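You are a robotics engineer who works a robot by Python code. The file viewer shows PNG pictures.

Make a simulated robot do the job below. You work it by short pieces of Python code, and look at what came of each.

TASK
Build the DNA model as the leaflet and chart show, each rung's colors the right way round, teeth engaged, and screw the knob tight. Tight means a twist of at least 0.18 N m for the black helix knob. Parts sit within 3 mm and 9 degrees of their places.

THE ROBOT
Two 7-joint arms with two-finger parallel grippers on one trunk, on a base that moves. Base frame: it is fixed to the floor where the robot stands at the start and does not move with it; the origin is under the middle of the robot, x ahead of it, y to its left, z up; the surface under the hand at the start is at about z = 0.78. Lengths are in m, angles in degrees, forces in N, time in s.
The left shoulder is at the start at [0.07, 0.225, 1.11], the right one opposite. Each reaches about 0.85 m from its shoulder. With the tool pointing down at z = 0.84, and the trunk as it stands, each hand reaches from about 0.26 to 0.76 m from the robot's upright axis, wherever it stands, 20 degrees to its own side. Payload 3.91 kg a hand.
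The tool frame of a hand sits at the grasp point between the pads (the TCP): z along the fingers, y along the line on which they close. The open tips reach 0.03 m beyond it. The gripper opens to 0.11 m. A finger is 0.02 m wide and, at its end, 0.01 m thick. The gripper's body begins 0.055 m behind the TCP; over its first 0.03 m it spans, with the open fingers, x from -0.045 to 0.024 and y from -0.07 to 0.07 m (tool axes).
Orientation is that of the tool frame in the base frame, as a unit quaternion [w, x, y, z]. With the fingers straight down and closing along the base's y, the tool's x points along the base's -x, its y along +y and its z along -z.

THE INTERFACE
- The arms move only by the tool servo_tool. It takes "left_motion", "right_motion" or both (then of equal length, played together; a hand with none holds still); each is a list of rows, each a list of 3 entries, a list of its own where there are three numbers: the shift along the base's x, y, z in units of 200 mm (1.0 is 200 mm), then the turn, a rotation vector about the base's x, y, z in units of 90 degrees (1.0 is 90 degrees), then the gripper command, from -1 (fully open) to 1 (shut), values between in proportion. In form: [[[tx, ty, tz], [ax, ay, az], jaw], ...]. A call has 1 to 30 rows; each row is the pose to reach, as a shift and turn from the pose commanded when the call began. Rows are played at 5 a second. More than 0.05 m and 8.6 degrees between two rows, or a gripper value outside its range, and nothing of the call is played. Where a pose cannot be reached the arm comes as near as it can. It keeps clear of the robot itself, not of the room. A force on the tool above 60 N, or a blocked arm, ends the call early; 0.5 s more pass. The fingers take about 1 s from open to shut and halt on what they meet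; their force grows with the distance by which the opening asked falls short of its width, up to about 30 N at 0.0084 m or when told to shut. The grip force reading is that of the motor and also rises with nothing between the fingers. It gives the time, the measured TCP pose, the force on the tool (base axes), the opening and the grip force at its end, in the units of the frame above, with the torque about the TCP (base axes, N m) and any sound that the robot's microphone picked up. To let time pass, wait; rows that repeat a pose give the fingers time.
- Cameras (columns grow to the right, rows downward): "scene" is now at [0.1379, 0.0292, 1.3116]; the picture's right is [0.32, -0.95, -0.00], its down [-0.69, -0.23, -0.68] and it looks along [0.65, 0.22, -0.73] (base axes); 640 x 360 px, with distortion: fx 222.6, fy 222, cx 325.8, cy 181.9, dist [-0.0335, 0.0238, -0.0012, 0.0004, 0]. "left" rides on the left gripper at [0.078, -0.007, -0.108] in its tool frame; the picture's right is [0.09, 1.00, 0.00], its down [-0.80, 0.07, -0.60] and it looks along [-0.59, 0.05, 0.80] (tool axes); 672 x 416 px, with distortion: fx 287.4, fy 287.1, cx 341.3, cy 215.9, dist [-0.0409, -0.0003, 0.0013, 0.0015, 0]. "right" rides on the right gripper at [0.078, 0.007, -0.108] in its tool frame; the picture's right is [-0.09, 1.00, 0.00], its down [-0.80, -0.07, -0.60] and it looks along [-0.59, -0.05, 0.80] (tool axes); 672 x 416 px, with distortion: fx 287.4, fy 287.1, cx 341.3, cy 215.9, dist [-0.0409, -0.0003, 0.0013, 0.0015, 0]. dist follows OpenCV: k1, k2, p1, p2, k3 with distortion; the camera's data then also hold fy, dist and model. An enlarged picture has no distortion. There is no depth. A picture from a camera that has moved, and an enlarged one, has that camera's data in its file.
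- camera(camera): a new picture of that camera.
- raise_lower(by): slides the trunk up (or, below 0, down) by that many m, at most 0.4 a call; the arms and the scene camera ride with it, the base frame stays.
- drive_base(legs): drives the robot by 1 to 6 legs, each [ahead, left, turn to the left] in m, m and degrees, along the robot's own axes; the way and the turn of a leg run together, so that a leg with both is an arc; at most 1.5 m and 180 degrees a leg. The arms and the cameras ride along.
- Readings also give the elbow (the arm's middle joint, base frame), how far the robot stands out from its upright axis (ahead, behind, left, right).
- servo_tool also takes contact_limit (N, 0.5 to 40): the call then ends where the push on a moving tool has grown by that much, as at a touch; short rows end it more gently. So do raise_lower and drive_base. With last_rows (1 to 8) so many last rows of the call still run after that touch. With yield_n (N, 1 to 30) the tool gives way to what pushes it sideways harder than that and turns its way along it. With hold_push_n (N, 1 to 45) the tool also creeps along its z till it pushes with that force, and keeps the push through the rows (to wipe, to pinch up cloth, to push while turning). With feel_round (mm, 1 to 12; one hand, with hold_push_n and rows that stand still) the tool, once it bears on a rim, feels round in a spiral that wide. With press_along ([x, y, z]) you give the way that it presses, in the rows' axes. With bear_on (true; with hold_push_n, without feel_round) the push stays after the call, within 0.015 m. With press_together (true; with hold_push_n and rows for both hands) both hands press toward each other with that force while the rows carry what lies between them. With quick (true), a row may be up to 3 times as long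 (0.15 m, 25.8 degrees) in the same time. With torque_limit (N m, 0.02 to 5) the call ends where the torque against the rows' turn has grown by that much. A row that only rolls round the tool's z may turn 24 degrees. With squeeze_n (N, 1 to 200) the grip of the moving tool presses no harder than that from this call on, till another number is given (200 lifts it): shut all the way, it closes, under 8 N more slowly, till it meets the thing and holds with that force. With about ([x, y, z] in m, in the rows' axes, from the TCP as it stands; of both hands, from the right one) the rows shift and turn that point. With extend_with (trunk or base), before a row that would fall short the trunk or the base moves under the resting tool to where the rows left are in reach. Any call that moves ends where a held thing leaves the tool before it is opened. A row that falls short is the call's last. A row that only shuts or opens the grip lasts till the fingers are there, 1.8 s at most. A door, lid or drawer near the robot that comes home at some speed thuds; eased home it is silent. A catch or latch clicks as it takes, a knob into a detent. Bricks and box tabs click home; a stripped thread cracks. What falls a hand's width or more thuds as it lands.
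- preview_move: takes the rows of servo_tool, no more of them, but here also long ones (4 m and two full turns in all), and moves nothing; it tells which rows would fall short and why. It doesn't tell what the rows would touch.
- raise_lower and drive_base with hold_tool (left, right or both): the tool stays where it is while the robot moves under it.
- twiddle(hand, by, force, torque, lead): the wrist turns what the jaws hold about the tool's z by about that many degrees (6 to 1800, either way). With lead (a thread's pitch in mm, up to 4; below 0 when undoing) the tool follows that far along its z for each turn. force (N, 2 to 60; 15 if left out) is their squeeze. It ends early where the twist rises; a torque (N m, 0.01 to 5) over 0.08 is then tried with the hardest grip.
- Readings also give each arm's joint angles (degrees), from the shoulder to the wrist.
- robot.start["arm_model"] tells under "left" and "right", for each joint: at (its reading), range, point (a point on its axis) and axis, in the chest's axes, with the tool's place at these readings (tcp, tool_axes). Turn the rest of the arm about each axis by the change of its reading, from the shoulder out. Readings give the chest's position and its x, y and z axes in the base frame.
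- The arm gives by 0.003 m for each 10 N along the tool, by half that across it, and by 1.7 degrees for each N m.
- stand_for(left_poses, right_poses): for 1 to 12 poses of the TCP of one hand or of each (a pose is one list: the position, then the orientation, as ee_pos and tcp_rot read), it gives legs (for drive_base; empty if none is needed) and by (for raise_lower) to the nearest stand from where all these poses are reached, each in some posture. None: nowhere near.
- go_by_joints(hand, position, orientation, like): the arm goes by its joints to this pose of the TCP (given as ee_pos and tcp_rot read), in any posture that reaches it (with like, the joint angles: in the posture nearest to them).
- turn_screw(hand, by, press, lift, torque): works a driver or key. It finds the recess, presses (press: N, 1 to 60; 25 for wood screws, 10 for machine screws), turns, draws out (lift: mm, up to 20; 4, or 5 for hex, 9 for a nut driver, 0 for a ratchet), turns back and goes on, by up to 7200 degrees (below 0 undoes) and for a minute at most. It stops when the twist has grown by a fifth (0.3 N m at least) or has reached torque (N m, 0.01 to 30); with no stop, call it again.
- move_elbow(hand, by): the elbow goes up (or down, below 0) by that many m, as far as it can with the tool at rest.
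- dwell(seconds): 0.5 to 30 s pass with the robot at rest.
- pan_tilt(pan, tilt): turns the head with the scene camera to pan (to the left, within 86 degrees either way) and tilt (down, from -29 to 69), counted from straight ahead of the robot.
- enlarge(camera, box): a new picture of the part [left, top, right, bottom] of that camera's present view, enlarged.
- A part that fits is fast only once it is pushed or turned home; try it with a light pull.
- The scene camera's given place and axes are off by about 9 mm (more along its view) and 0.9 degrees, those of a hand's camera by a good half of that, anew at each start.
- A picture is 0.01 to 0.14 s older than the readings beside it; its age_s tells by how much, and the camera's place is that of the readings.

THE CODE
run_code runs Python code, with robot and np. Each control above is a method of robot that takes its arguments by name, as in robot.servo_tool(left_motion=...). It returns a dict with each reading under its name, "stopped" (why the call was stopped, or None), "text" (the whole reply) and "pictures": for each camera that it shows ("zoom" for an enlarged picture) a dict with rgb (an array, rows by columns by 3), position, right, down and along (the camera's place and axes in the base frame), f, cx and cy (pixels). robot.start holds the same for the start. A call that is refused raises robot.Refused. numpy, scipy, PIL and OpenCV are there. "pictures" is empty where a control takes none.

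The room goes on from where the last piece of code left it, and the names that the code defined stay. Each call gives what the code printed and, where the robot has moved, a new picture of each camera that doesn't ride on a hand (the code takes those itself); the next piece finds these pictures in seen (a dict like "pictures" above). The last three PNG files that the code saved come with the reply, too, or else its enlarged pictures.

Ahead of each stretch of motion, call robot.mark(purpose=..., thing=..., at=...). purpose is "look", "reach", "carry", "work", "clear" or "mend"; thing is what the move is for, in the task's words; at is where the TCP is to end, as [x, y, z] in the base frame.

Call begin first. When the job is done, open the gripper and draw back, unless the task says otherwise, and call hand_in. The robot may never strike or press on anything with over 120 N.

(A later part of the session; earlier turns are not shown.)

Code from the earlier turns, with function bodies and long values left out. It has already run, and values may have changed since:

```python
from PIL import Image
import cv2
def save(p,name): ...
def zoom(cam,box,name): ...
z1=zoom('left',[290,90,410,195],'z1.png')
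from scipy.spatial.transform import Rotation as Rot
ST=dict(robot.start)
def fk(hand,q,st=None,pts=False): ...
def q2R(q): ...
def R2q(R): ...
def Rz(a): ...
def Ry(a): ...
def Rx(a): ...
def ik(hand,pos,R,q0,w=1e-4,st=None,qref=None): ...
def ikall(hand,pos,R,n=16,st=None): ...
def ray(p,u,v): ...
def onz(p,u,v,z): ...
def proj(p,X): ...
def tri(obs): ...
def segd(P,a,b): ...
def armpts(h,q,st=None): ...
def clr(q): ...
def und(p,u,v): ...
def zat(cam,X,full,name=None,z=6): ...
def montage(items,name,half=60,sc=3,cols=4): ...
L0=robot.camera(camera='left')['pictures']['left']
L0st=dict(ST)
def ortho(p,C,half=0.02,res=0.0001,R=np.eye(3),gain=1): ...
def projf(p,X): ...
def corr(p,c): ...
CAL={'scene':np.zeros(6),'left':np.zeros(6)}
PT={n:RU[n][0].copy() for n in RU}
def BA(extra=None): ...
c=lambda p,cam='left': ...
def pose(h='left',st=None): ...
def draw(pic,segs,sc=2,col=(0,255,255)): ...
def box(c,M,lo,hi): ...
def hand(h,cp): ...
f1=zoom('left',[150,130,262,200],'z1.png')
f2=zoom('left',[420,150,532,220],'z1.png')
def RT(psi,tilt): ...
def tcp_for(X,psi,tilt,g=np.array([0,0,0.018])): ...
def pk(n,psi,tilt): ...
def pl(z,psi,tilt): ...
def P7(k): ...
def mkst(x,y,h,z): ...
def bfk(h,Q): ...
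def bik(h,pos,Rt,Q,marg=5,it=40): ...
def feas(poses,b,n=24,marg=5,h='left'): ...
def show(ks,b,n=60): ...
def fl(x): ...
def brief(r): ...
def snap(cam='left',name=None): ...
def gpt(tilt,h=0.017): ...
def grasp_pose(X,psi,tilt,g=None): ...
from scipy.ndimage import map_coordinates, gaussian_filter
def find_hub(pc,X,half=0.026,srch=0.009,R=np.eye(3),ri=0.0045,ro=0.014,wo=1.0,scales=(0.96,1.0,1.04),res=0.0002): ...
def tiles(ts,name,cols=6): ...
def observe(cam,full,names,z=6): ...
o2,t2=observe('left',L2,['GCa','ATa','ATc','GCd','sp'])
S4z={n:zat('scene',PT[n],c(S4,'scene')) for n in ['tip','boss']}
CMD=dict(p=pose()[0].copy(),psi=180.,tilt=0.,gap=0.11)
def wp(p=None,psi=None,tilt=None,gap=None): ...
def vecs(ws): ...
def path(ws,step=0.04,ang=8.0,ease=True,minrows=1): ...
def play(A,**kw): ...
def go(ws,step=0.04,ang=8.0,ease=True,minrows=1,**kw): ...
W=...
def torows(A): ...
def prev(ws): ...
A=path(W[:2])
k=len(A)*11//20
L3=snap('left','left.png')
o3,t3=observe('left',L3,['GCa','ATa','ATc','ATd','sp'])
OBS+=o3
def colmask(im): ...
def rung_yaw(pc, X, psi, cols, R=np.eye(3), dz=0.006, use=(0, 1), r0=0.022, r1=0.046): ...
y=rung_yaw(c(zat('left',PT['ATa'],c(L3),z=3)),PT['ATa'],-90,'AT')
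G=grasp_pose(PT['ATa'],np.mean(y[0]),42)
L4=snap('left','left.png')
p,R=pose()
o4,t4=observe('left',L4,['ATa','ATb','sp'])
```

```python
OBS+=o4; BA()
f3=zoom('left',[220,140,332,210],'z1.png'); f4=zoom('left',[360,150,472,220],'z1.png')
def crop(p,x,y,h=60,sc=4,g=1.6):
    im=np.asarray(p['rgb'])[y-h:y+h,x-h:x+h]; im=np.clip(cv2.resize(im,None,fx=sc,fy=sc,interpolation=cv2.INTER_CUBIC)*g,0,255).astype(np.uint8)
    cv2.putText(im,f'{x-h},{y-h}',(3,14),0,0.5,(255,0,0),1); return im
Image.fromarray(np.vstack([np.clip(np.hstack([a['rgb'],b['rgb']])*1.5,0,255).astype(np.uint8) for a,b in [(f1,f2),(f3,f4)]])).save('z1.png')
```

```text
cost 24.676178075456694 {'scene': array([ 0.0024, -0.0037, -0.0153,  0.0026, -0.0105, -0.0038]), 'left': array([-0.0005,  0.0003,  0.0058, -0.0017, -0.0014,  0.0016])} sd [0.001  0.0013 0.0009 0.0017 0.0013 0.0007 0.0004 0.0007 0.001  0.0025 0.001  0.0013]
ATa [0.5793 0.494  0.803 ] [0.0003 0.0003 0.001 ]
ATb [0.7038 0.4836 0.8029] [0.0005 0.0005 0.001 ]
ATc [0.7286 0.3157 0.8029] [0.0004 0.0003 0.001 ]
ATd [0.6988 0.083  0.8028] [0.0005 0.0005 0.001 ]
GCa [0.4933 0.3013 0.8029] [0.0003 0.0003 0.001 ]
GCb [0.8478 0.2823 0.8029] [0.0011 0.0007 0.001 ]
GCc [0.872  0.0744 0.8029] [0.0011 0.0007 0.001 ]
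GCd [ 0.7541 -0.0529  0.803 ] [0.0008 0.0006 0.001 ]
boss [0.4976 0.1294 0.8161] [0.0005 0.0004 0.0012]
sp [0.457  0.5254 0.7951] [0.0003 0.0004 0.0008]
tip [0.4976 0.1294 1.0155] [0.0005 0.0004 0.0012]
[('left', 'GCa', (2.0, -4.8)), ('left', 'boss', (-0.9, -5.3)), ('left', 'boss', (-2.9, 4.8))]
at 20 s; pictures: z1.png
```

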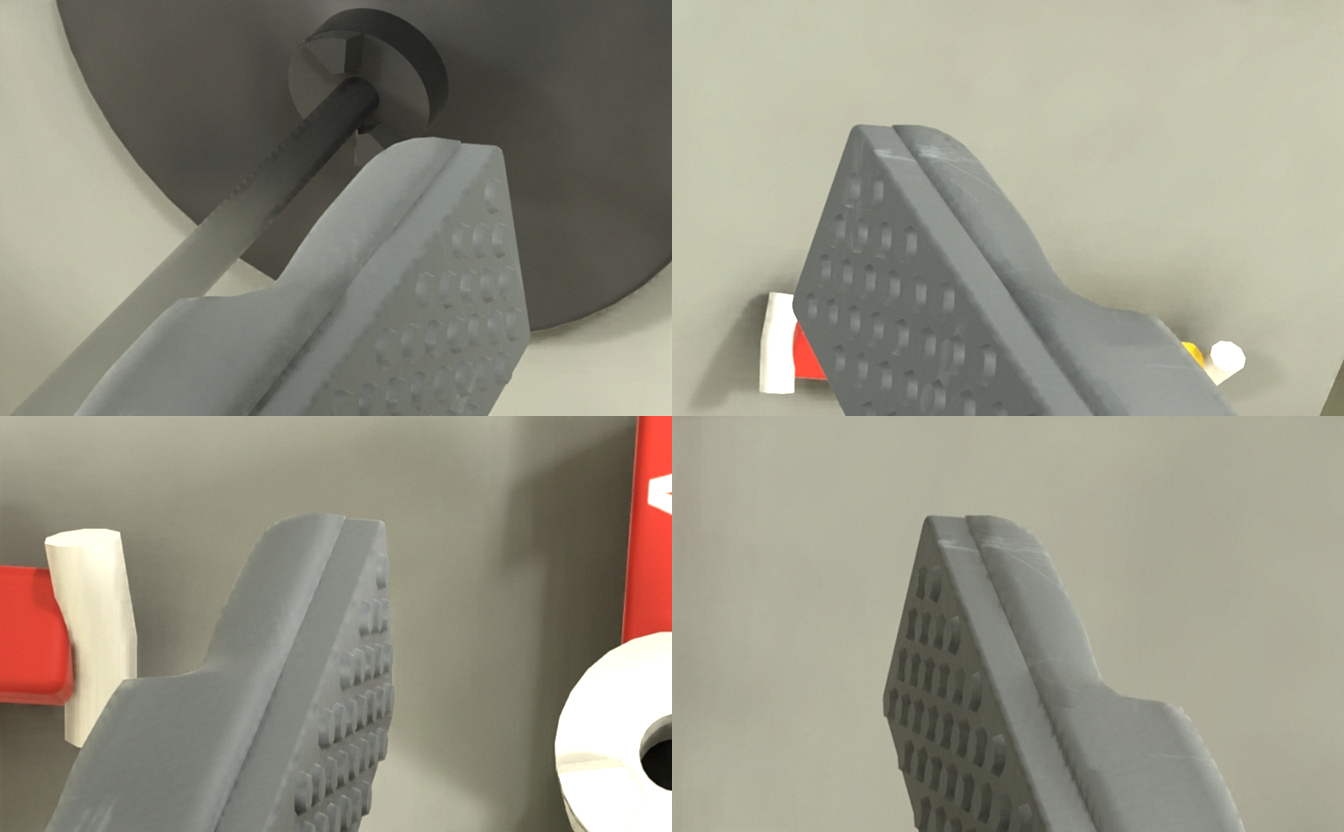

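```python
def Mof(p):
    U,_,Vt=np.linalg.svd(np.array([p['right'],p['down'],p['along']]).T); return U@Vt
Mn=Rot.from_matrix([pose()[1].T@Mof(L4),q2R(L0st['left_tcp_rot']).T@Mof(L0),q2R(robot.start['left_tcp_rot']).T@Mof(z1)]).mean().as_matrix(); print(Mn)
cn=np.array([0.078,-0.007,-0.108])
def toolpose(p):
    R=Mof(p)@Mn.T; return p['position']-R@cn,R
def intool(p,cal=None):
    q=dict(p); q['position']=cn; q['right'],q['down'],q['along']=Mn.T; return corr(q,CAL['left'] if cal is None else cal)
FO=[(f1,503,146,[.01,-.055]),(f1,531,337,[-.01,-.055]),(f2,183,124,[.01,.055]),(f2,119,310,[-.01,.055]),(f3,385,104,[.01,-.02945]),(f3,393,294,[-.01,-.02945]),(f4,254,100,[.01,.02945]),(f4,210,290,[-.01,.02945])]
for p_,u,v,xy in FO: print(onz(intool(p_),u,v,0.03),xy)
def ext(C,P): return np.concatenate([(projf(intool(p_,C['left']),np.r_[xy,0.03])[0]-[u,v])/5 for p_,u,v,xy in FO])
BA(ext)
for p_,u,v,xy in FO: print(onz(intool(p_),u,v,0.03),xy)
o,t_=observe('left',L4,['ATa','ATb','sp'])
print(toolpose(L4)[0],pose()[0])
def circ(X,r,R=np.eye(3)): 
    a=np.linspace(0,2*np.pi,60); return np.array(X)+r*(np.cos(a)[:,None]*R[:,0]+np.sin(a)[:,None]*R[:,1])
zp=c(zat('left',PT['ATb'],c(L4),z=4)); X=find_hub(zp,PT['ATb'])[0]
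zq=c(o2[3][1]); X2=find_hub(zq,PT['GCd'])[0]
Image.fromarray(np.vstack([draw(zp,[circ(X,.014),circ(X-[0,0,.022],.014),circ(X+[0,0,.005],.014)]),draw(zq,[circ(X2,.014),circ(X2-[0,0,.022],.014),circ(X2+[0,0,.005],.014)])])).save('m.png')
```

```text
[[ 0.088  -0.8002 -0.5933]
 [ 0.9961  0.0708  0.0523]
 [ 0.0002 -0.5956  0.8033]]
[ 0.0096 -0.0562  0.03  ] [0.01, -0.055]
[-0.0096 -0.0562  0.03  ] [-0.01, -0.055]
[0.0098 0.0556 0.03  ] [0.01, 0.055]
[-0.0101  0.0557  0.03  ] [-0.01, 0.055]
[ 0.0098 -0.0308  0.03  ] [0.01, -0.02945]
[-0.0093 -0.0307  0.03  ] [-0.01, -0.02945]
[0.0097 0.0299 0.03  ] [0.01, 0.02945]
[-0.0102  0.03    0.03  ] [-0.01, 0.02945]
cost 33.35640235395138 {'scene': array([ 0.0027, -0.0033, -0.0137,  0.0016, -0.0109, -0.0043]), 'left': array([-0.0001,  0.0004,  0.0078,  0.0011, -0.0018,  0.0004])} sd [0.001  0.0013 0.0006 0.0017 0.0013 0.0007 0.0002 0.0003 0.0005 0.0012 0.0008 0.0011]
ATa [0.5792 0.4937 0.8012] [0.0003 0.0003 0.0006]
ATb [0.7034 0.4833 0.8011] [0.0005 0.0004 0.0006]
ATc [0.7286 0.3157 0.8011] [0.0004 0.0003 0.0006]
ATd [0.6989 0.0833 0.801 ] [0.0005 0.0005 0.0006]
GCa [0.4936 0.3014 0.8011] [0.0003 0.0003 0.0006]
GCb [0.8478 0.2823 0.8011] [0.0011 0.0007 0.0006]
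GCc [0.8721 0.0746 0.8011] [0.0011 0.0007 0.0006]
GCd [ 0.7547 -0.0526  0.8011] [0.0007 0.0005 0.0006]
boss [0.4981 0.1295 0.8142] [0.0004 0.0004 0.0009]
sp [0.4571 0.5249 0.7938] [0.0003 0.0003 0.0006]
tip [0.4981 0.1295 1.0138] [0.0005 0.0004 0.001 ]
[('left', 'GCa', (1.6, -4.8)), ('left', 'boss', (-1.3, -5.7))]
[ 0.0095 -0.0552  0.03  ] [0.01, -0.055]
[-0.0095 -0.0552  0.03  ] [-0.01, -0.055]
[0.0098 0.0551 0.03  ] [0.01, 0.055]
[-0.0098  0.0552  0.03  ] [-0.01, 0.055]
[ 0.0096 -0.0301  0.03  ] [0.01, -0.02945]
[-0.0092 -0.03    0.03  ] [-0.01, -0.02945]
[0.0096 0.0298 0.03  ] [0.01, 0.02945]
[-0.0099  0.0299  0.03  ] [-0.01, 0.02945]
left ATa [0.5793 0.4933 0.8012] [ 0.107  -0.4697  0.    ] 0.997 1.63
left ATb [0.7035 0.4832 0.8011] [ 0.0682 -0.106   0.    ] 0.995 1.35
left sp [0.4576 0.5247 0.7938] [ 0.5076 -0.1685  0.    ] 0.998 1.71
[0.5768 0.5107 0.8643] [0.576  0.511  0.8644]
at 20 s; pictures: m.png
```

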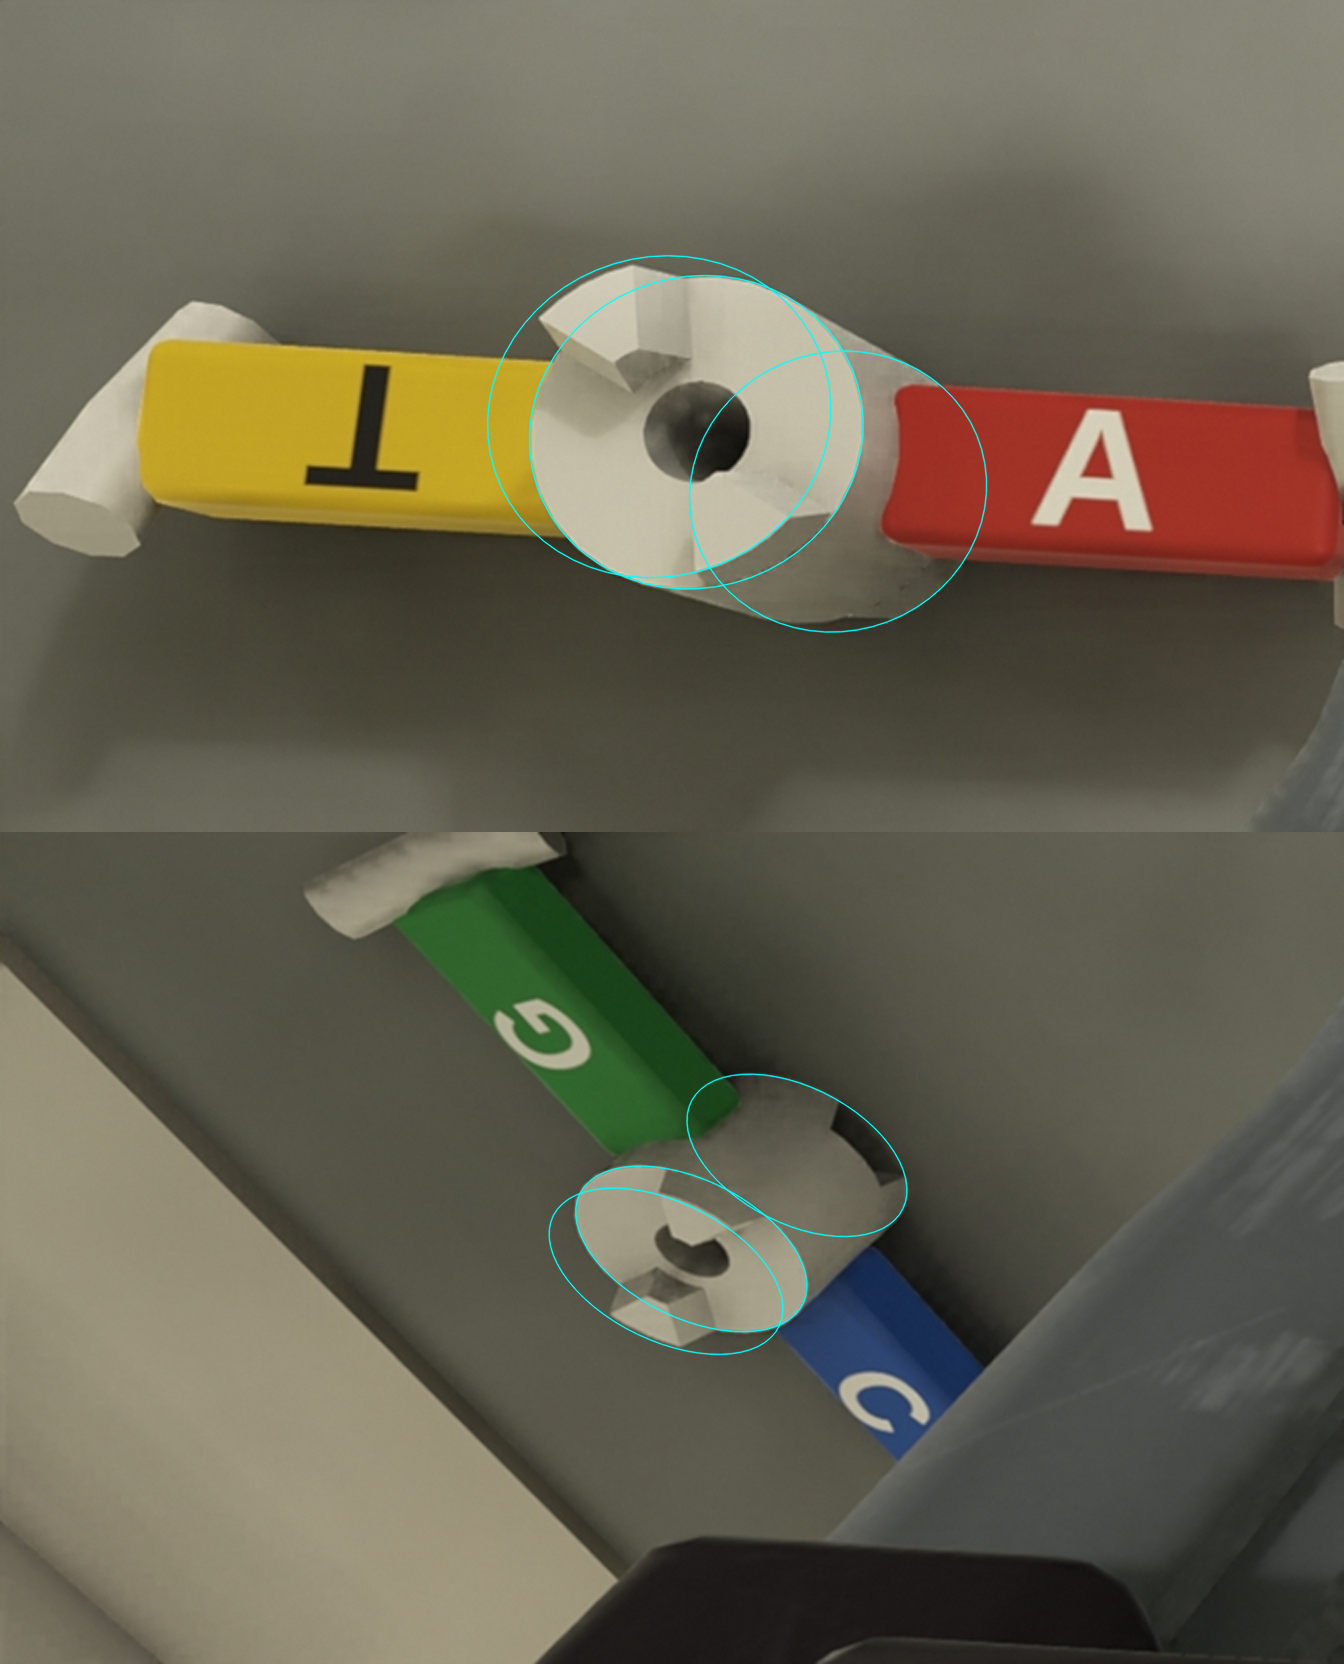

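```python
def sync(p): CMD['p']=toolpose(p)[0].copy()
sync(L4)
X=np.array([0.5793,0.4933,0.8008]); G=grasp_pose(X,CMD['psi'],42); print(G,gpt(42))
robot.mark(purpose='reach',thing='rung 1 (A-T)',at=fl(G))
def down_and_grip(G,psi,sq=15):
    A=path([wp(G,psi)],step=0.02); B=A[-1].copy(); B[5]=0
    return play(np.vstack([A,B]),squeeze_n=sq)
r=down_and_grip(G,CMD['psi'])
def inhand(cols,g0=None,name='m.png'):
    L=snap('left'); P,R=toolpose(L); g0=gpt(CMD['tilt']) if g0 is None else g0
    X=P+R@g0; zp=c(zat('left',X,c(L),z=4)); Rr=Rz(CMD['psi'])
    X,s,q,vis=find_hub(zp,X,R=Rr,half=0.02,res=0.0001,srch=0.005); Xs=zp['position']+(X-zp['position'])/s
    z2_=c(zat('left',X,c(L),z=2)); y=rung_yaw(z2_,Xs,CMD['psi'],cols,use=(0,)) if cols else (None,None)
    print('hub',X,'scale',round(s,4),'by scale',Xs,'in tool',R.T@(Xs-P),'yaw',y[:2],'tool psi',np.degrees(np.arctan2(R[0,1],-R[1,1])).round(2),'tcp',P)
    Image.fromarray(np.hstack([z2_['rgb'],zp['rgb']])).save(name)
    return L,R.T@(Xs-P),y[0]
L,g,y=inhand('AT')
```

```text
[0.5794 0.5089 0.8128] [0.0036 0.     0.0194]
stop: None | pos [0.5802, 0.509, 0.8117] F [-0.3, 0.1, 0.7] T [-0.08, -0.01, -0.03] gap 0.0273 14.1 q [-59.8, 120.6, 3.7, 62.2, -6.8, 77.9, -142.2] elb [0.3338, 0.4848, 1.1686] chest [0.1249, 0.0, 1.1096] t 23.2
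   left joints allow a turn about the tool's z of [60.0, -340.0]
   rows 6 err mm [ 0.7881  0.0579 -1.0857] deg [-0.02  0.11  0.02]
hub [0.5809 0.4927 0.8005] scale 0.9935 by scale [0.5809 0.4925 0.7996] in tool [0.0042 0.     0.0211] yaw ([np.float64(-90.54), np.float64(-90.22)], [np.float64(7.8), np.float64(-7.2)]) tool psi -90.37 tcp [0.5811 0.5097 0.8125]
at 23 s; pictures: scene, m.png
```

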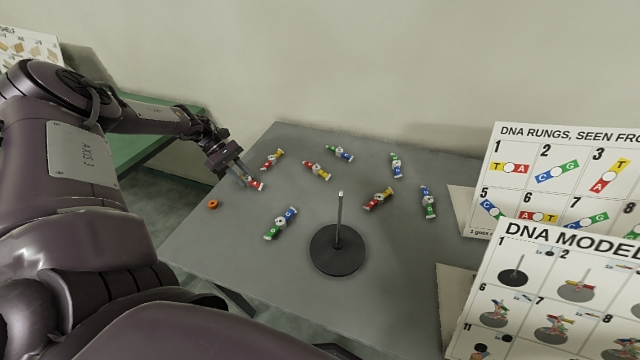

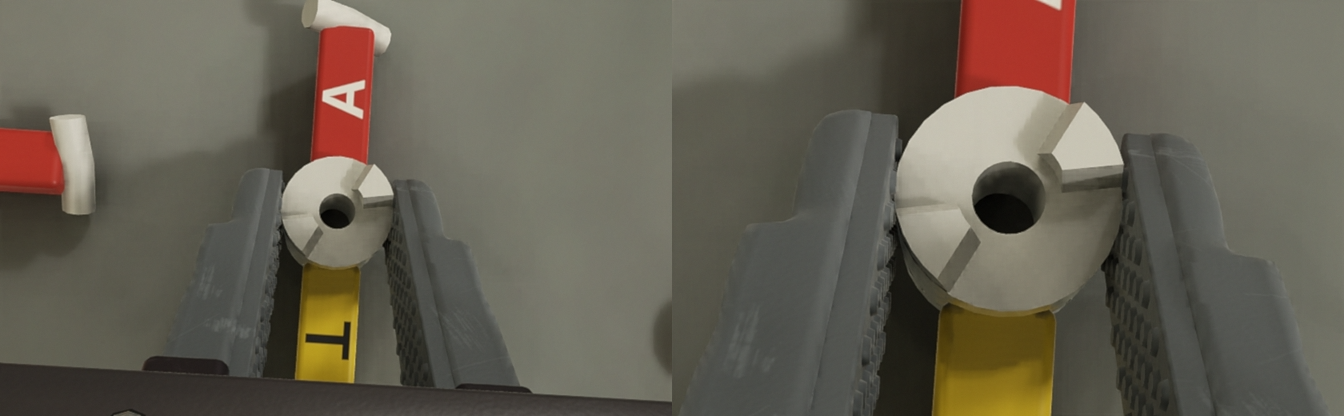

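```python
sync(L); g=np.array([0.0045,0,0.0205])
P0=CMD['p'].copy(); psi=-79
def over(g,psi,tilt,h,off=(0,0)): return grasp_pose(PT['tip']+[0,0,0.022+h]+Rz(psi)@[off[0],off[1],0],psi,tilt,g)
E=over(g,psi,42,0.012,(-0.022,0.018))
W=[wp(P0+[0,-0.003,0.05]),wp(P0*0.45+E*0.55+[0,0,0.08],-84),wp(E,psi)]
robot.mark(purpose='carry',thing='rung 1 (A-T)',at=fl(grasp_pose(PT['boss']+[0,0,0.022],psi,42,g)))
if prev(W):
    r=go(W); L,g,y=inhand('AT',g); save(L,'left.png')
    S=snap('scene'); zs=zat('scene',PT['tip']+[0,0,0.015],c(S,'scene'),'z1.png')
```

```text
12 every row is in reach
stop: None | pos [0.5077, 0.1688, 1.0604] F [0.0, 0.2, -0.2] T [-0.02, 0.01, 0.03] gap 0.0273 14.7 q [8.1, 118.9, 9.1, 130.8, -29.8, 47.1, -90.1] elb [0.1937, 0.4829, 1.2603] chest [0.1231, -0.002, 1.1089] t 26.5
   left joints allow a turn about the tool's z of [90.0, -270.0]
   rows 14 err mm [-0.612  -2.4402  0.4047] deg [-0.04 -0.05 -0.03]
hub [0.5117 0.1527 1.0489] scale 0.9934 by scale [0.5116 0.1525 1.048 ] in tool [0.0041 0.     0.0214] yaw ([np.float64(-78.81), np.float64(-79.39)], [np.float64(7.4), np.float64(-7.0)]) tool psi -78.99 tcp [0.5084 0.1695 1.0611]
at 27 s; pictures: scene, m.png, left.png, z1.png
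```

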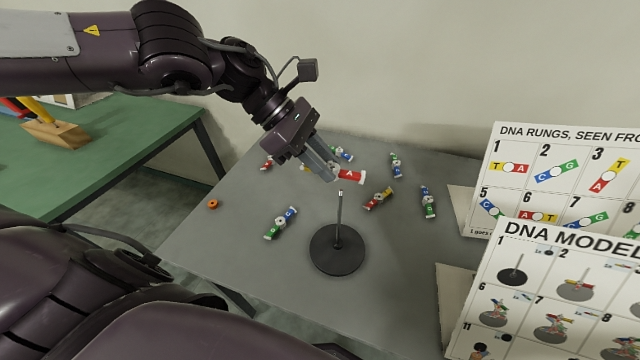

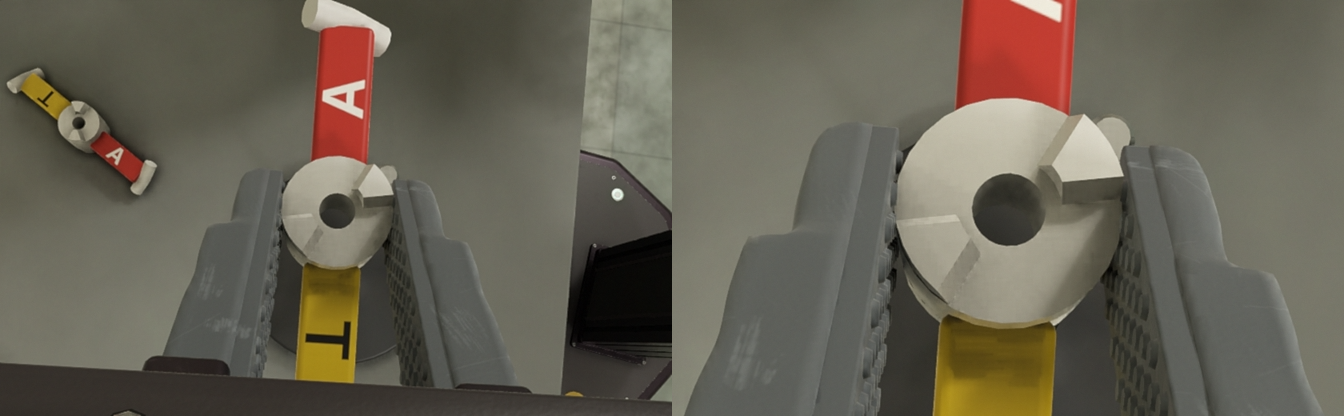

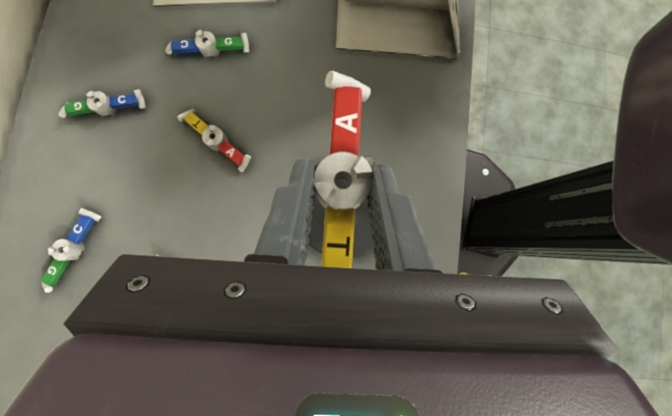

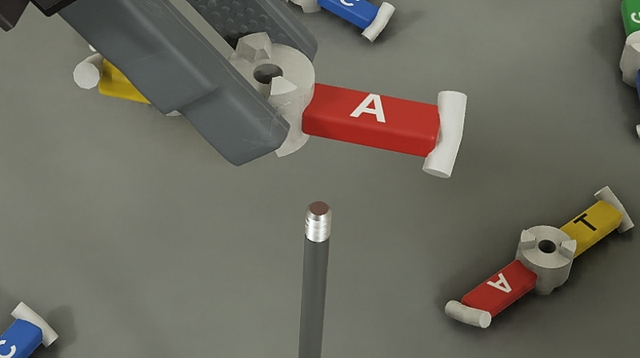

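```python
zt=c(zat('left',PT['tip'],c(L))); zsc=c(zs,'scene')
Xh,s,q,vis=find_hub(zsc,np.array([0.5117,0.1527,1.0487]),srch=0.004); print('scene hub',Xh,s,'scene tip',onz(zsc,318.5,208.5,PT['tip'][2]))
def otip(pc,X,R=np.eye(3)):
    im=ortho(pc,X,0.01,0.00005,R); 
    for a in np.linspace(0,6.28,40): cv2.circle(im,(int(round(199.5+80*np.cos(a))),int(round(199.5+80*np.sin(a)))),1,(255,0,255),-1)
    cv2.circle(im,(200,200),1,(255,0,255),-1); return im
tiles([otip(zt,PT['tip']-[0,0,0.001]),otip(zsc,PT['tip'])],'m.png')
zoom('left',[320,0,480,90],'z1.png');
o,t_=observe('left',L,['ATd','GCc','GCd','GCb']); tiles(t_,'z2.png')
YAW={}
for n,ps,cols in [('ATd',-27,'TA'),('GCc',24,'GC'),('GCd',21,'CG'),('GCb',77,'GC')]:
    y_=rung_yaw(c(zat('left',PT[n],c(L),z=4)),PT[n],ps,cols); print(n,y_[:2]); YAW[n]=np.mean(y_[0])
```

```text
scene hub [0.5127 0.154  1.0487] 1.0059987440070897 scene tip [0.4985 0.1293 1.0138]
left ATd [0.6999 0.0826 0.801 ] [ 0.9848 -0.6872  0.    ] 1.001 1.44
left GCc [0.8734 0.0752 0.8011] [1.2925 0.6565 0.    ] 1.001 1.23
left GCd [ 0.7558 -0.0521  0.8011] [1.1505 0.5478 0.    ] 1.002 1.33
left GCb [0.8482 0.2827 0.8011] [0.4849 0.343  0.    ] 1.003 1.24
ATd ([-24.29, -24.95], [np.float64(7.8), np.float64(-7.9)])
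GCc ([22.99, 22.79], [np.float64(12.4), np.float64(-5.6)])
GCd ([19.33, 19.75], [np.float64(14.2), np.float64(-5.1)])
GCb ([75.03, 75.1], [np.float64(13.2), np.float64(-6.0)])
at 27 s; pictures: m.png, z1.png, z2.png
```

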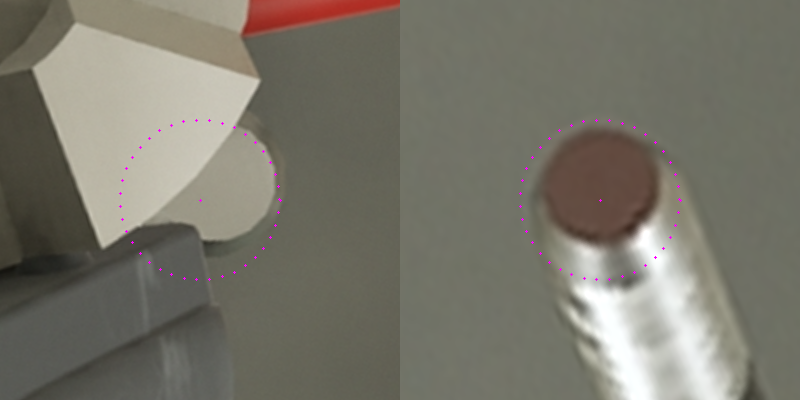

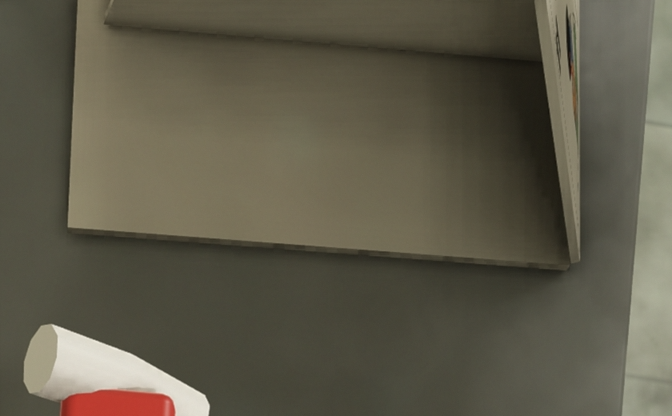

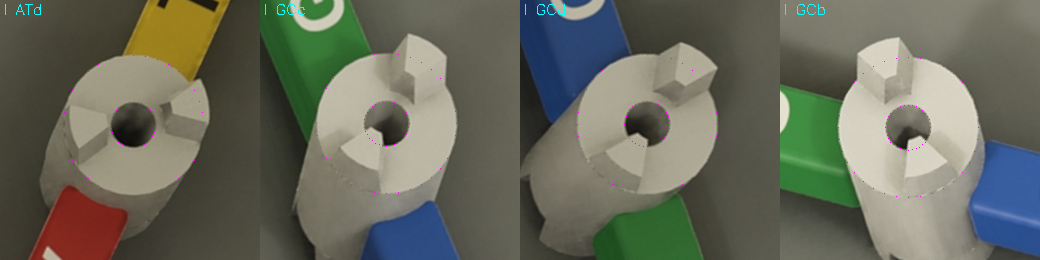

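```python
PT['tip']=np.array([0.4990,0.1288,1.0135]); g=np.array([0.0045,0,0.0207])
sync(L)
r=go([wp(over(g,psi,42,0.004))],step=0.025)
def check(g,cols=None):
    L=snap('left'); P,R=toolpose(L); X=P+R@g; zp=c(zat('left',X,c(L),z=4))
    X,s,q,vis=find_hub(zp,X,half=0.02,res=0.0001,srch=0.003)
    S=snap('scene'); zs=c(zat('scene',PT['tip']+[0,0,0.012],c(S,'scene')),'scene')
    print('hub',X,round(s,4),'minus tip mm',(X-PT['tip'])*1000,'tool',P,np.degrees(Rot.from_matrix(R@RT(CMD['psi'],CMD['tilt']).T).as_rotvec()).round(2))
    a=np.hstack([otip(zp,PT['tip']),otip(zs,PT['tip']),cv2.resize(np.asarray(zs['rgb']),(715,400))])
    Image.fromarray(a).save('m.png'); return L,X
L,X=check(g)
```

```text
stop: None | pos [0.4941, 0.1459, 1.0508] F [-0.6, -0.7, -0.1] T [0.03, 0.03, -0.02] gap 0.0273 14.7 q [6.3, 118.7, 11.8, 134.8, -28.1, 43.0, -86.3] elb [0.1941, 0.4864, 1.258] chest [0.1229, -0.0021, 1.1089] t 27.5
   left joints allow a turn about the tool's z of [90.0, -260.0]
   rows 3 err mm [-1.619   0.2208 -1.072 ] deg [-0.04 -0.05 -0.03]
hub [0.498  0.13   1.0385] 0.9956 minus tip mm [-0.9573  1.2478 25.0084] tool [0.4948 0.1469 1.0509] [-0.06 -0.07 -0.11]
at 28 s; pictures: scene, m.png
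```

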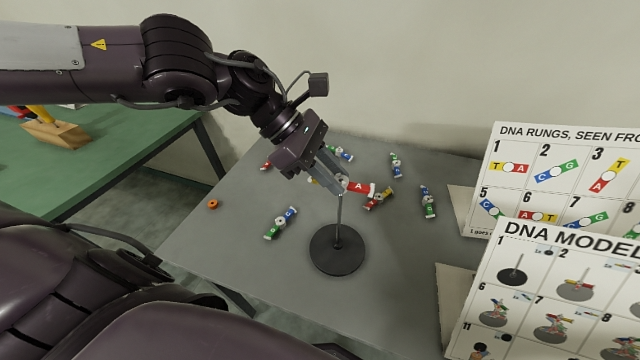

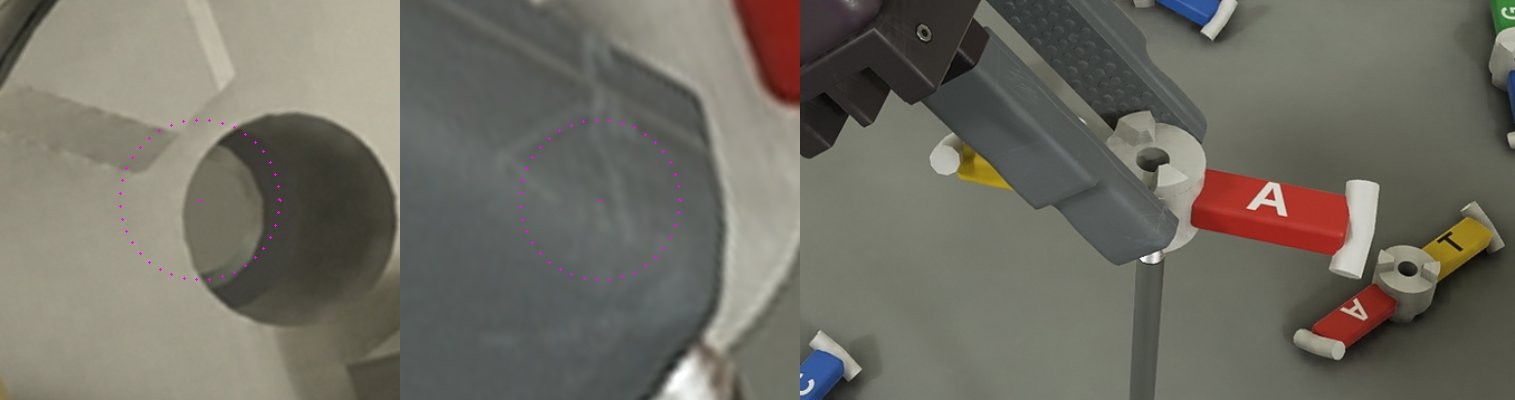

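```python
def row(p,psi=None,tilt=None,gap=None): return np.r_[p,CMD['psi'] if psi is None else psi,CMD['tilt'] if tilt is None else tilt,CMD['gap'] if gap is None else gap]
def thread(L,X,depth=0.016,hh=0.022):
    sync(L); P=CMD['p']; d=PT['tip']-X; h=-d[2]-hh; d[2]=0
    A=np.array([row(P+d-[0,0,z]) for z in [max(h-0.003,0),max(h-0.0022,0.0003),h-0.001,h+0.002,h+0.006,h+0.011,h+depth]])
    return play(A,contact_limit=4)
r=thread(L,X); L,X=check(g)
```

```text
stop: stopped in row 7 (left hand): the force on the tool changed by as much as was asked; the commanded pose now lies on the row's line, as far along as the tool got | pos [0.4957, 0.1453, 1.0413] F [-1.0, -0.5, 0.5] T [-0.03, 0.03, -0.04] gap 0.0273 14.2 q [4.5, 118.9, 11.5, 135.0, -27.4, 41.5, -87.2] elb [0.1972, 0.4849, 1.2587] chest [0.1226, -0.002, 1.1089] t 29.4
   left joints allow a turn about the tool's z of [90.0, -260.0]
   stopped in row 7 (left hand) the force on the tool changed by as much as was asked; the commanded pose now lies on the row's line, as far along as the tool got
   rows 7 err mm [-0.0504 -0.35    9.4494] deg [-0.04 -0.05 -0.03]
hub [0.4985 0.1295 1.0283] 0.9955 minus tip mm [-0.4714  0.7327 14.8125] tool [0.4953 0.1464 1.0407] [-0.06 -0.02 -0.07]
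at 29 s; pictures: scene, m.png
```

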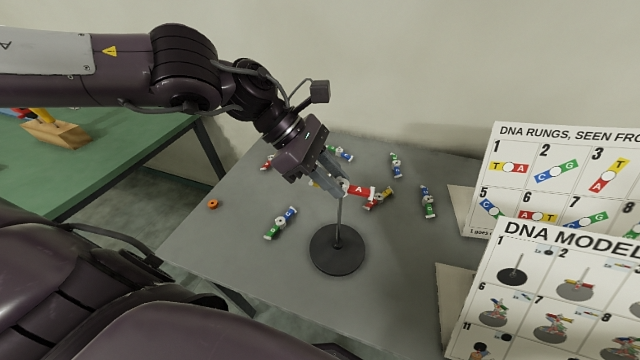

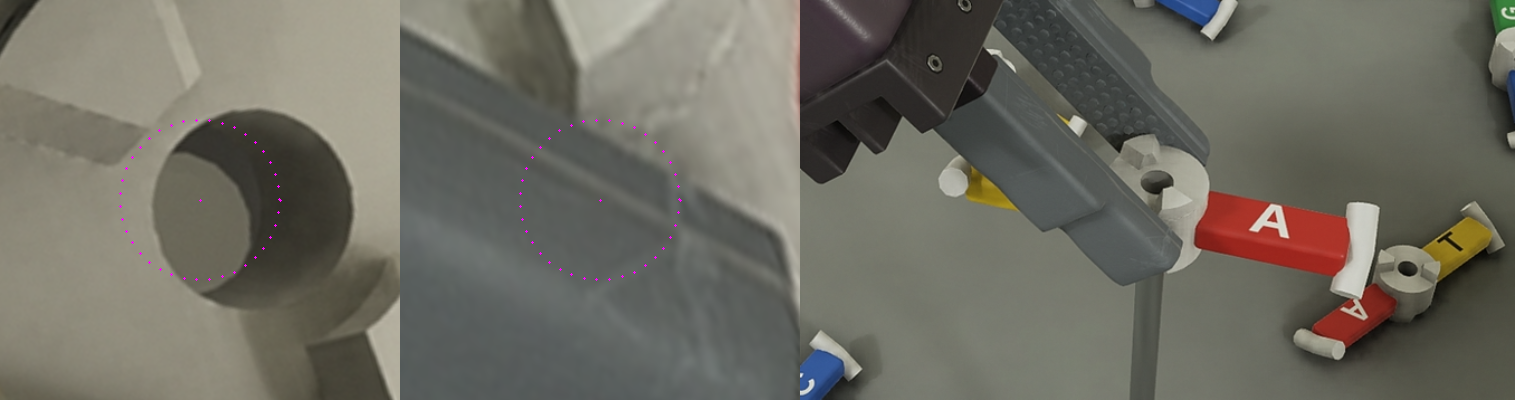

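```python
sync(L); PT['tip']=np.array([0.4980,0.1296,1.0135])
d=np.r_[PT['tip'][:2],PT['boss'][2]+0.022+0.008]-X
r=go([wp(CMD['p']+[d[0],d[1],-0.015]),wp(CMD['p']+d)],step=0.02,contact_limit=8)
def look_stack(z,name='m.png'):
    L=snap('left'); S=snap('scene'); Q=np.r_[PT['tip'][:2],z]
    a=zat('left',Q,c(L),z=2); b=zat('scene',Q,c(S,'scene'))
    Image.fromarray(np.hstack([a['rgb'],cv2.resize(np.clip(np.asarray(b['rgb'])*1.3,0,255).astype(np.uint8),(744,416),interpolation=cv2.INTER_CUBIC)])).save(name)
    P,R=toolpose(L); print('tool',P,'hub by tool',P+R@g); return L,c(a),c(b)
L,a,b=look_stack(0.84)
```

```text
stop: stopped in row 2 (left hand): the force on the tool changed by as much as was asked; the commanded pose now lies on the row's line, as far along as the tool got | pos [0.4949, 0.1459, 1.03] F [-0.8, -1.4, 1.4] T [-0.02, 0.0, -0.03] gap 0.0273 14.8 q [3.5, 118.6, 10.2, 135.6, -27.1, 39.8, -88.6] elb [0.2016, 0.488, 1.2567] chest [0.1226, -0.0023, 1.1089] t 30.9
   left joints allow a turn about the tool's z of [90.0, -260.0]
   stopped in row 2 (left hand) the force on the tool changed by as much as was asked; the commanded pose now lies on the row's line, as far along as the tool got
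   rows 11 err mm [  0.1434  -0.5488 173.4737] deg [-0.14 -0.17 -0.07]
tool [0.4964 0.1451 1.0294] hub by tool [0.4997 0.1282 1.0171]
at 31 s; pictures: scene, m.png
```

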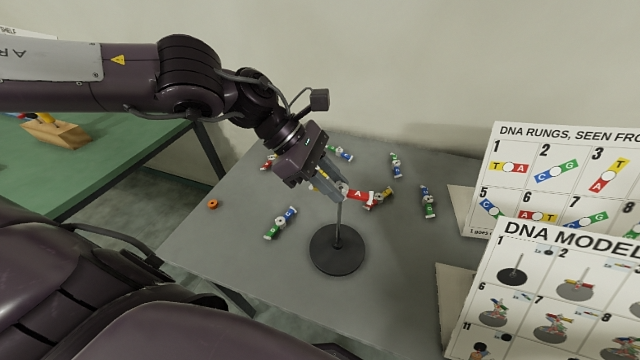

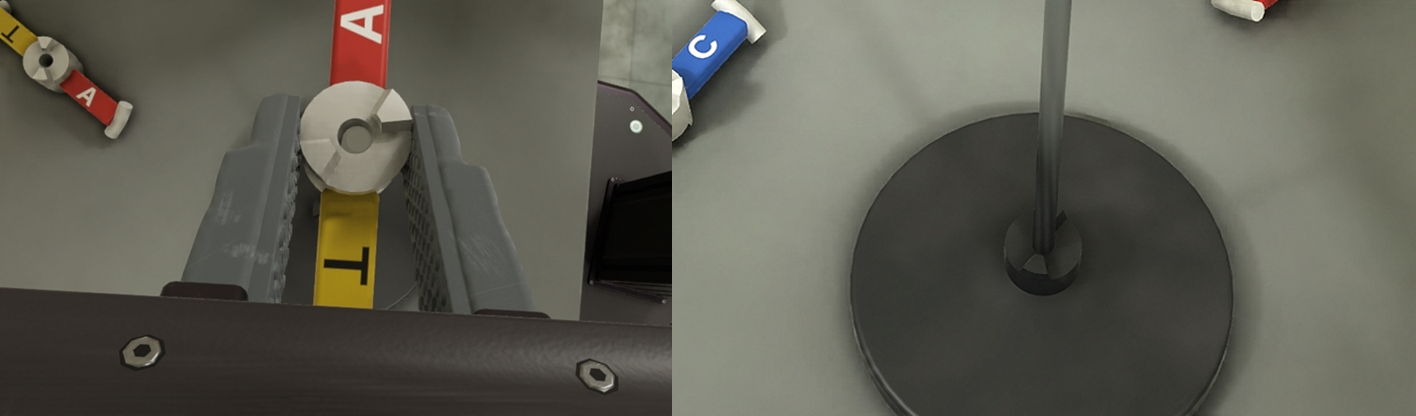

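```python
def fit_disc(pc,X,r=0.07):
    im=ortho(pc,X,0.085,0.00025); n=im.shape[0]; gg=gaussian_filter(im.astype(float).mean(2),1)
    pts=[]
    for a_ in np.linspace(0,2*np.pi,120,endpoint=False):
        rr=np.arange(r-0.008,r+0.012,0.0001); u=(n-1)/2-rr*np.sin(a_)/0.00025; v=(n-1)/2-rr*np.cos(a_)/0.00025
        pr=map_coordinates(gg,[v,u],order=1)
        if pr.min()<3: continue
        dd=np.gradient(pr); k=dd.argmax(); pts.append((a_,rr[k]))
    return np.array(pts),im
pa,ia=fit_disc(c(S4z['boss'],'scene'),np.array([0.498,0.1295,0.79])); pb,ib=fit_disc(b,np.array([0.498,0.1295,0.79]))
tiles([np.clip(ia*2.,0,255).astype(np.uint8),np.clip(ib*2.,0,255).astype(np.uint8)],'z1.png')
S=snap('scene'); o,t_=observe('scene',S,['GCa','ATd'])
L,X=check(g)
L,g2,y=inhand('AT',g,'z2.png')
```

```text
scene GCa [0.4935 0.3014 0.8011] [-0.0808  0.0046  0.    ] 1.008 1.64
scene ATd [0.6993 0.0826 0.801 ] [ 0.3714 -0.682   0.    ] 1.006 1.58
hub [0.4997 0.1282 1.0171] 0.9971 minus tip mm [ 1.6729 -1.4218  3.5814] tool [0.4964 0.1451 1.0294] [-0.19 -0.19 -0.07]
hub [0.4997 0.1282 1.0171] scale 0.9971 by scale [0.4997 0.1281 1.0167] in tool [0.0043 0.     0.021 ] yaw ([np.float64(-79.05), np.float64(-78.89)], [np.float64(7.5), np.float64(-7.3)]) tool psi -79.07 tcp [0.4964 0.1451 1.0294]
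at 31 s; pictures: z1.png, m.png, z2.png
```

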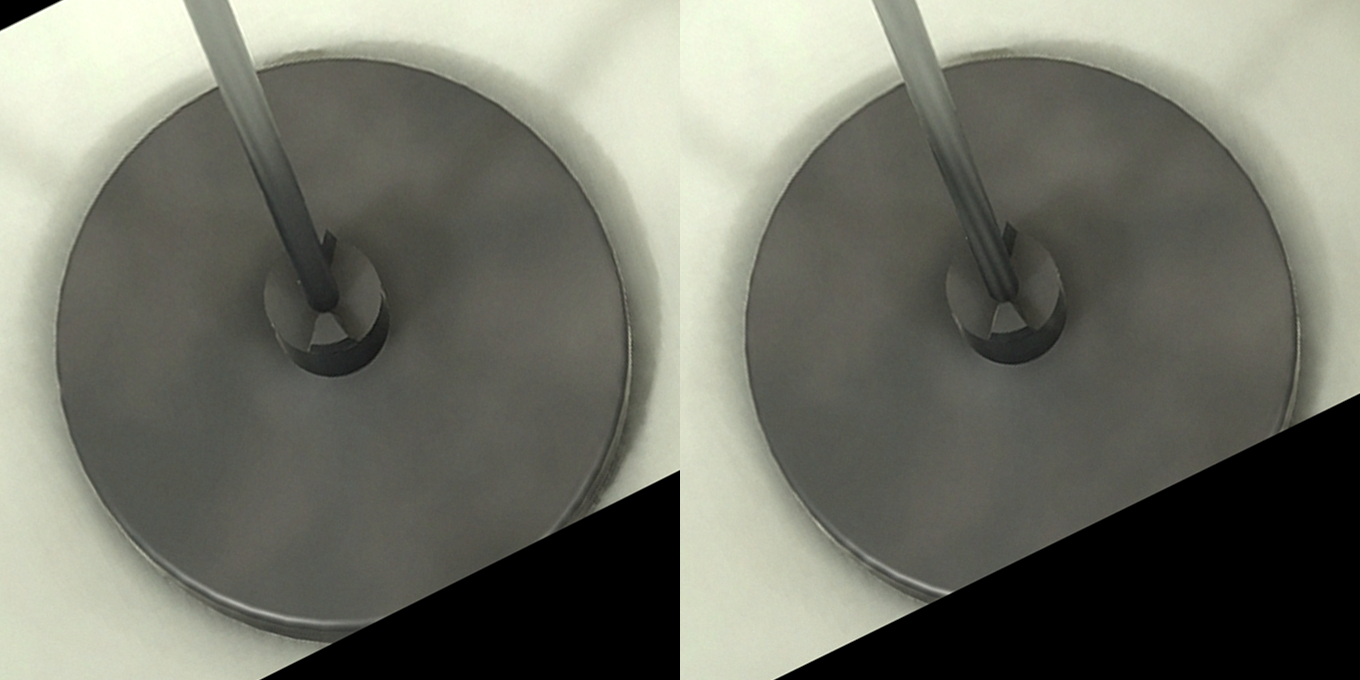

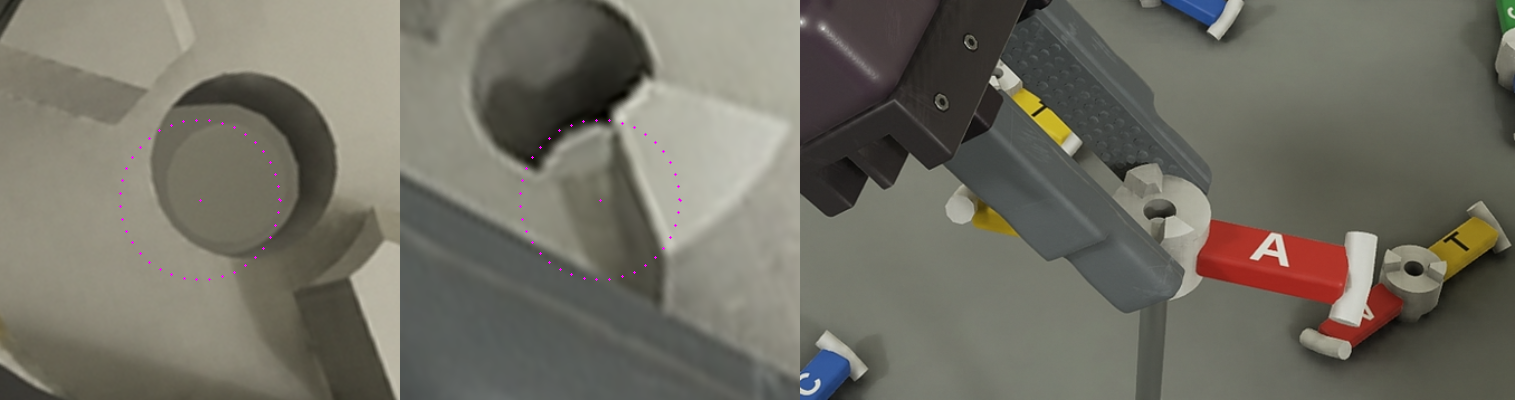

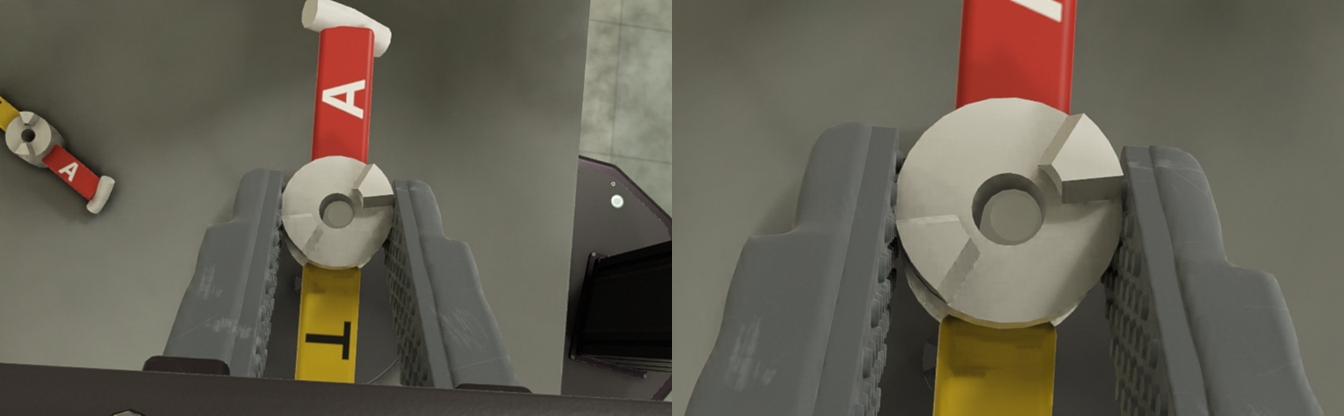

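```python
def look_stack(z,name='m.png'):
    L=snap('left'); S=snap('scene'); Q=np.r_[PT['tip'][:2],z]
    a=zat('left',Q,c(L),z=2); b=zat('scene',Q,c(S,'scene'))
    Image.fromarray(np.hstack([a['rgb'],cv2.resize(np.clip(np.asarray(b['rgb'])*1.2,0,255).astype(np.uint8),(744,416),interpolation=cv2.INTER_CUBIC)])).save(name)
    P,R=toolpose(L); print('tool',P,'hub by tool',P+R@g); return L,c(a),c(b,'scene')
b=c(zat('scene',PT['boss'],c(S,'scene')),'scene')
pb,ib=fit_disc(b,np.array([0.498,0.1295,0.79]))
tiles([np.clip(ia*2.,0,255).astype(np.uint8),np.clip(ib*2.,0,255).astype(np.uint8)],'z1.png')
print(fk('left',ST['left_joint angles'])[0])
```

```text
[0.4927 0.1441 1.0302]
at 31 s; pictures: z1.png
```

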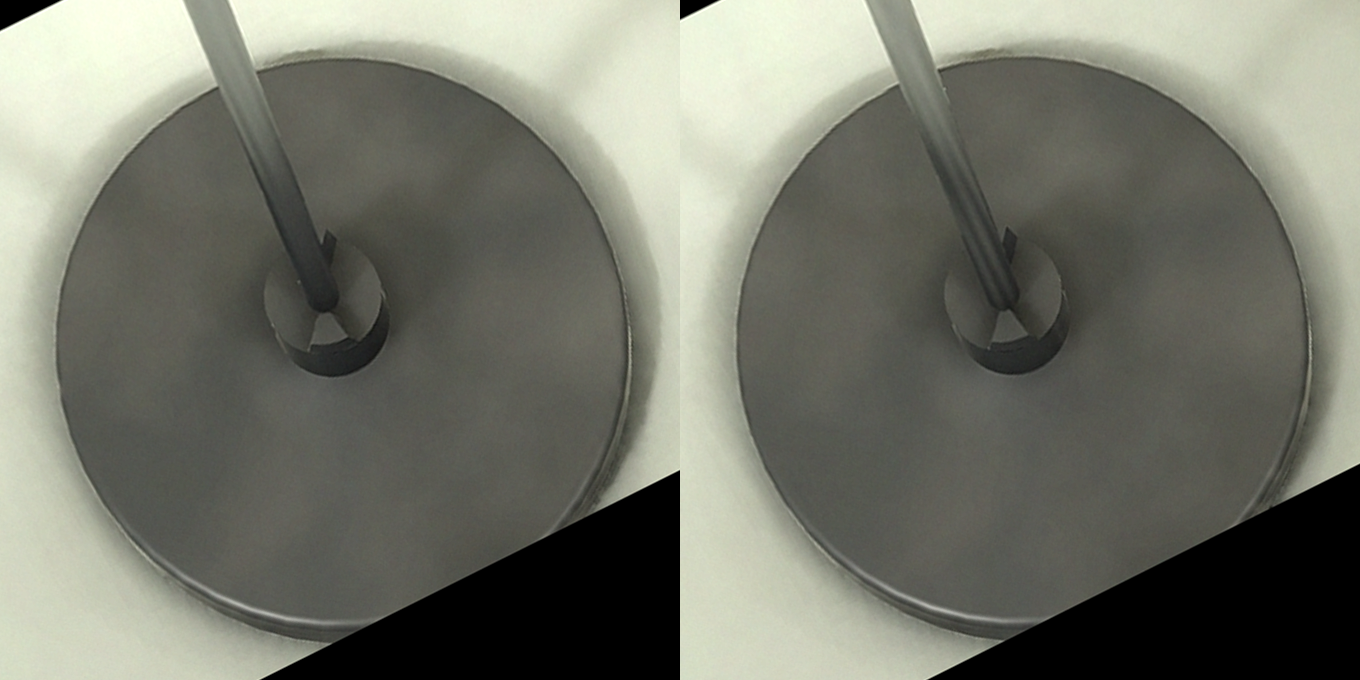

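```python
sync(L)
d=np.array([-0.0004,0,PT['boss'][2]+0.022+0.008-X[2]])
r=go([wp(CMD['p']+[d[0],d[1],-0.015]),wp(CMD['p']+d)],step=0.02,contact_limit=12)
L,a,b=look_stack(0.84)
```

```text
stop: stopped in row 2 (left hand): the force on the tool changed by as much as was asked; the commanded pose now lies on the row's line, as far along as the tool got | pos [0.4952, 0.1446, 1.0271] F [-2.2, 0.7, -0.6] T [0.03, 0.0, -0.06] gap 0.0273 14.7 q [3.0, 118.8, 10.6, 135.6, -26.9, 39.6, -88.5] elb [0.2, 0.4855, 1.2563] chest [0.1213, -0.0018, 1.1084] t 31.9
   left joints allow a turn about the tool's z of [90.0, -260.0]
   stopped in row 2 (left hand) the force on the tool changed by as much as was asked; the commanded pose now lies on the row's line, as far along as the tool got
   rows 11 err mm [ -0.7673  -0.4933 170.6199] deg [ 0.06  0.   -0.14]
tool [0.4957 0.1458 1.0284] hub by tool [0.4989 0.1289 1.0161]
at 32 s; pictures: scene, m.png
```

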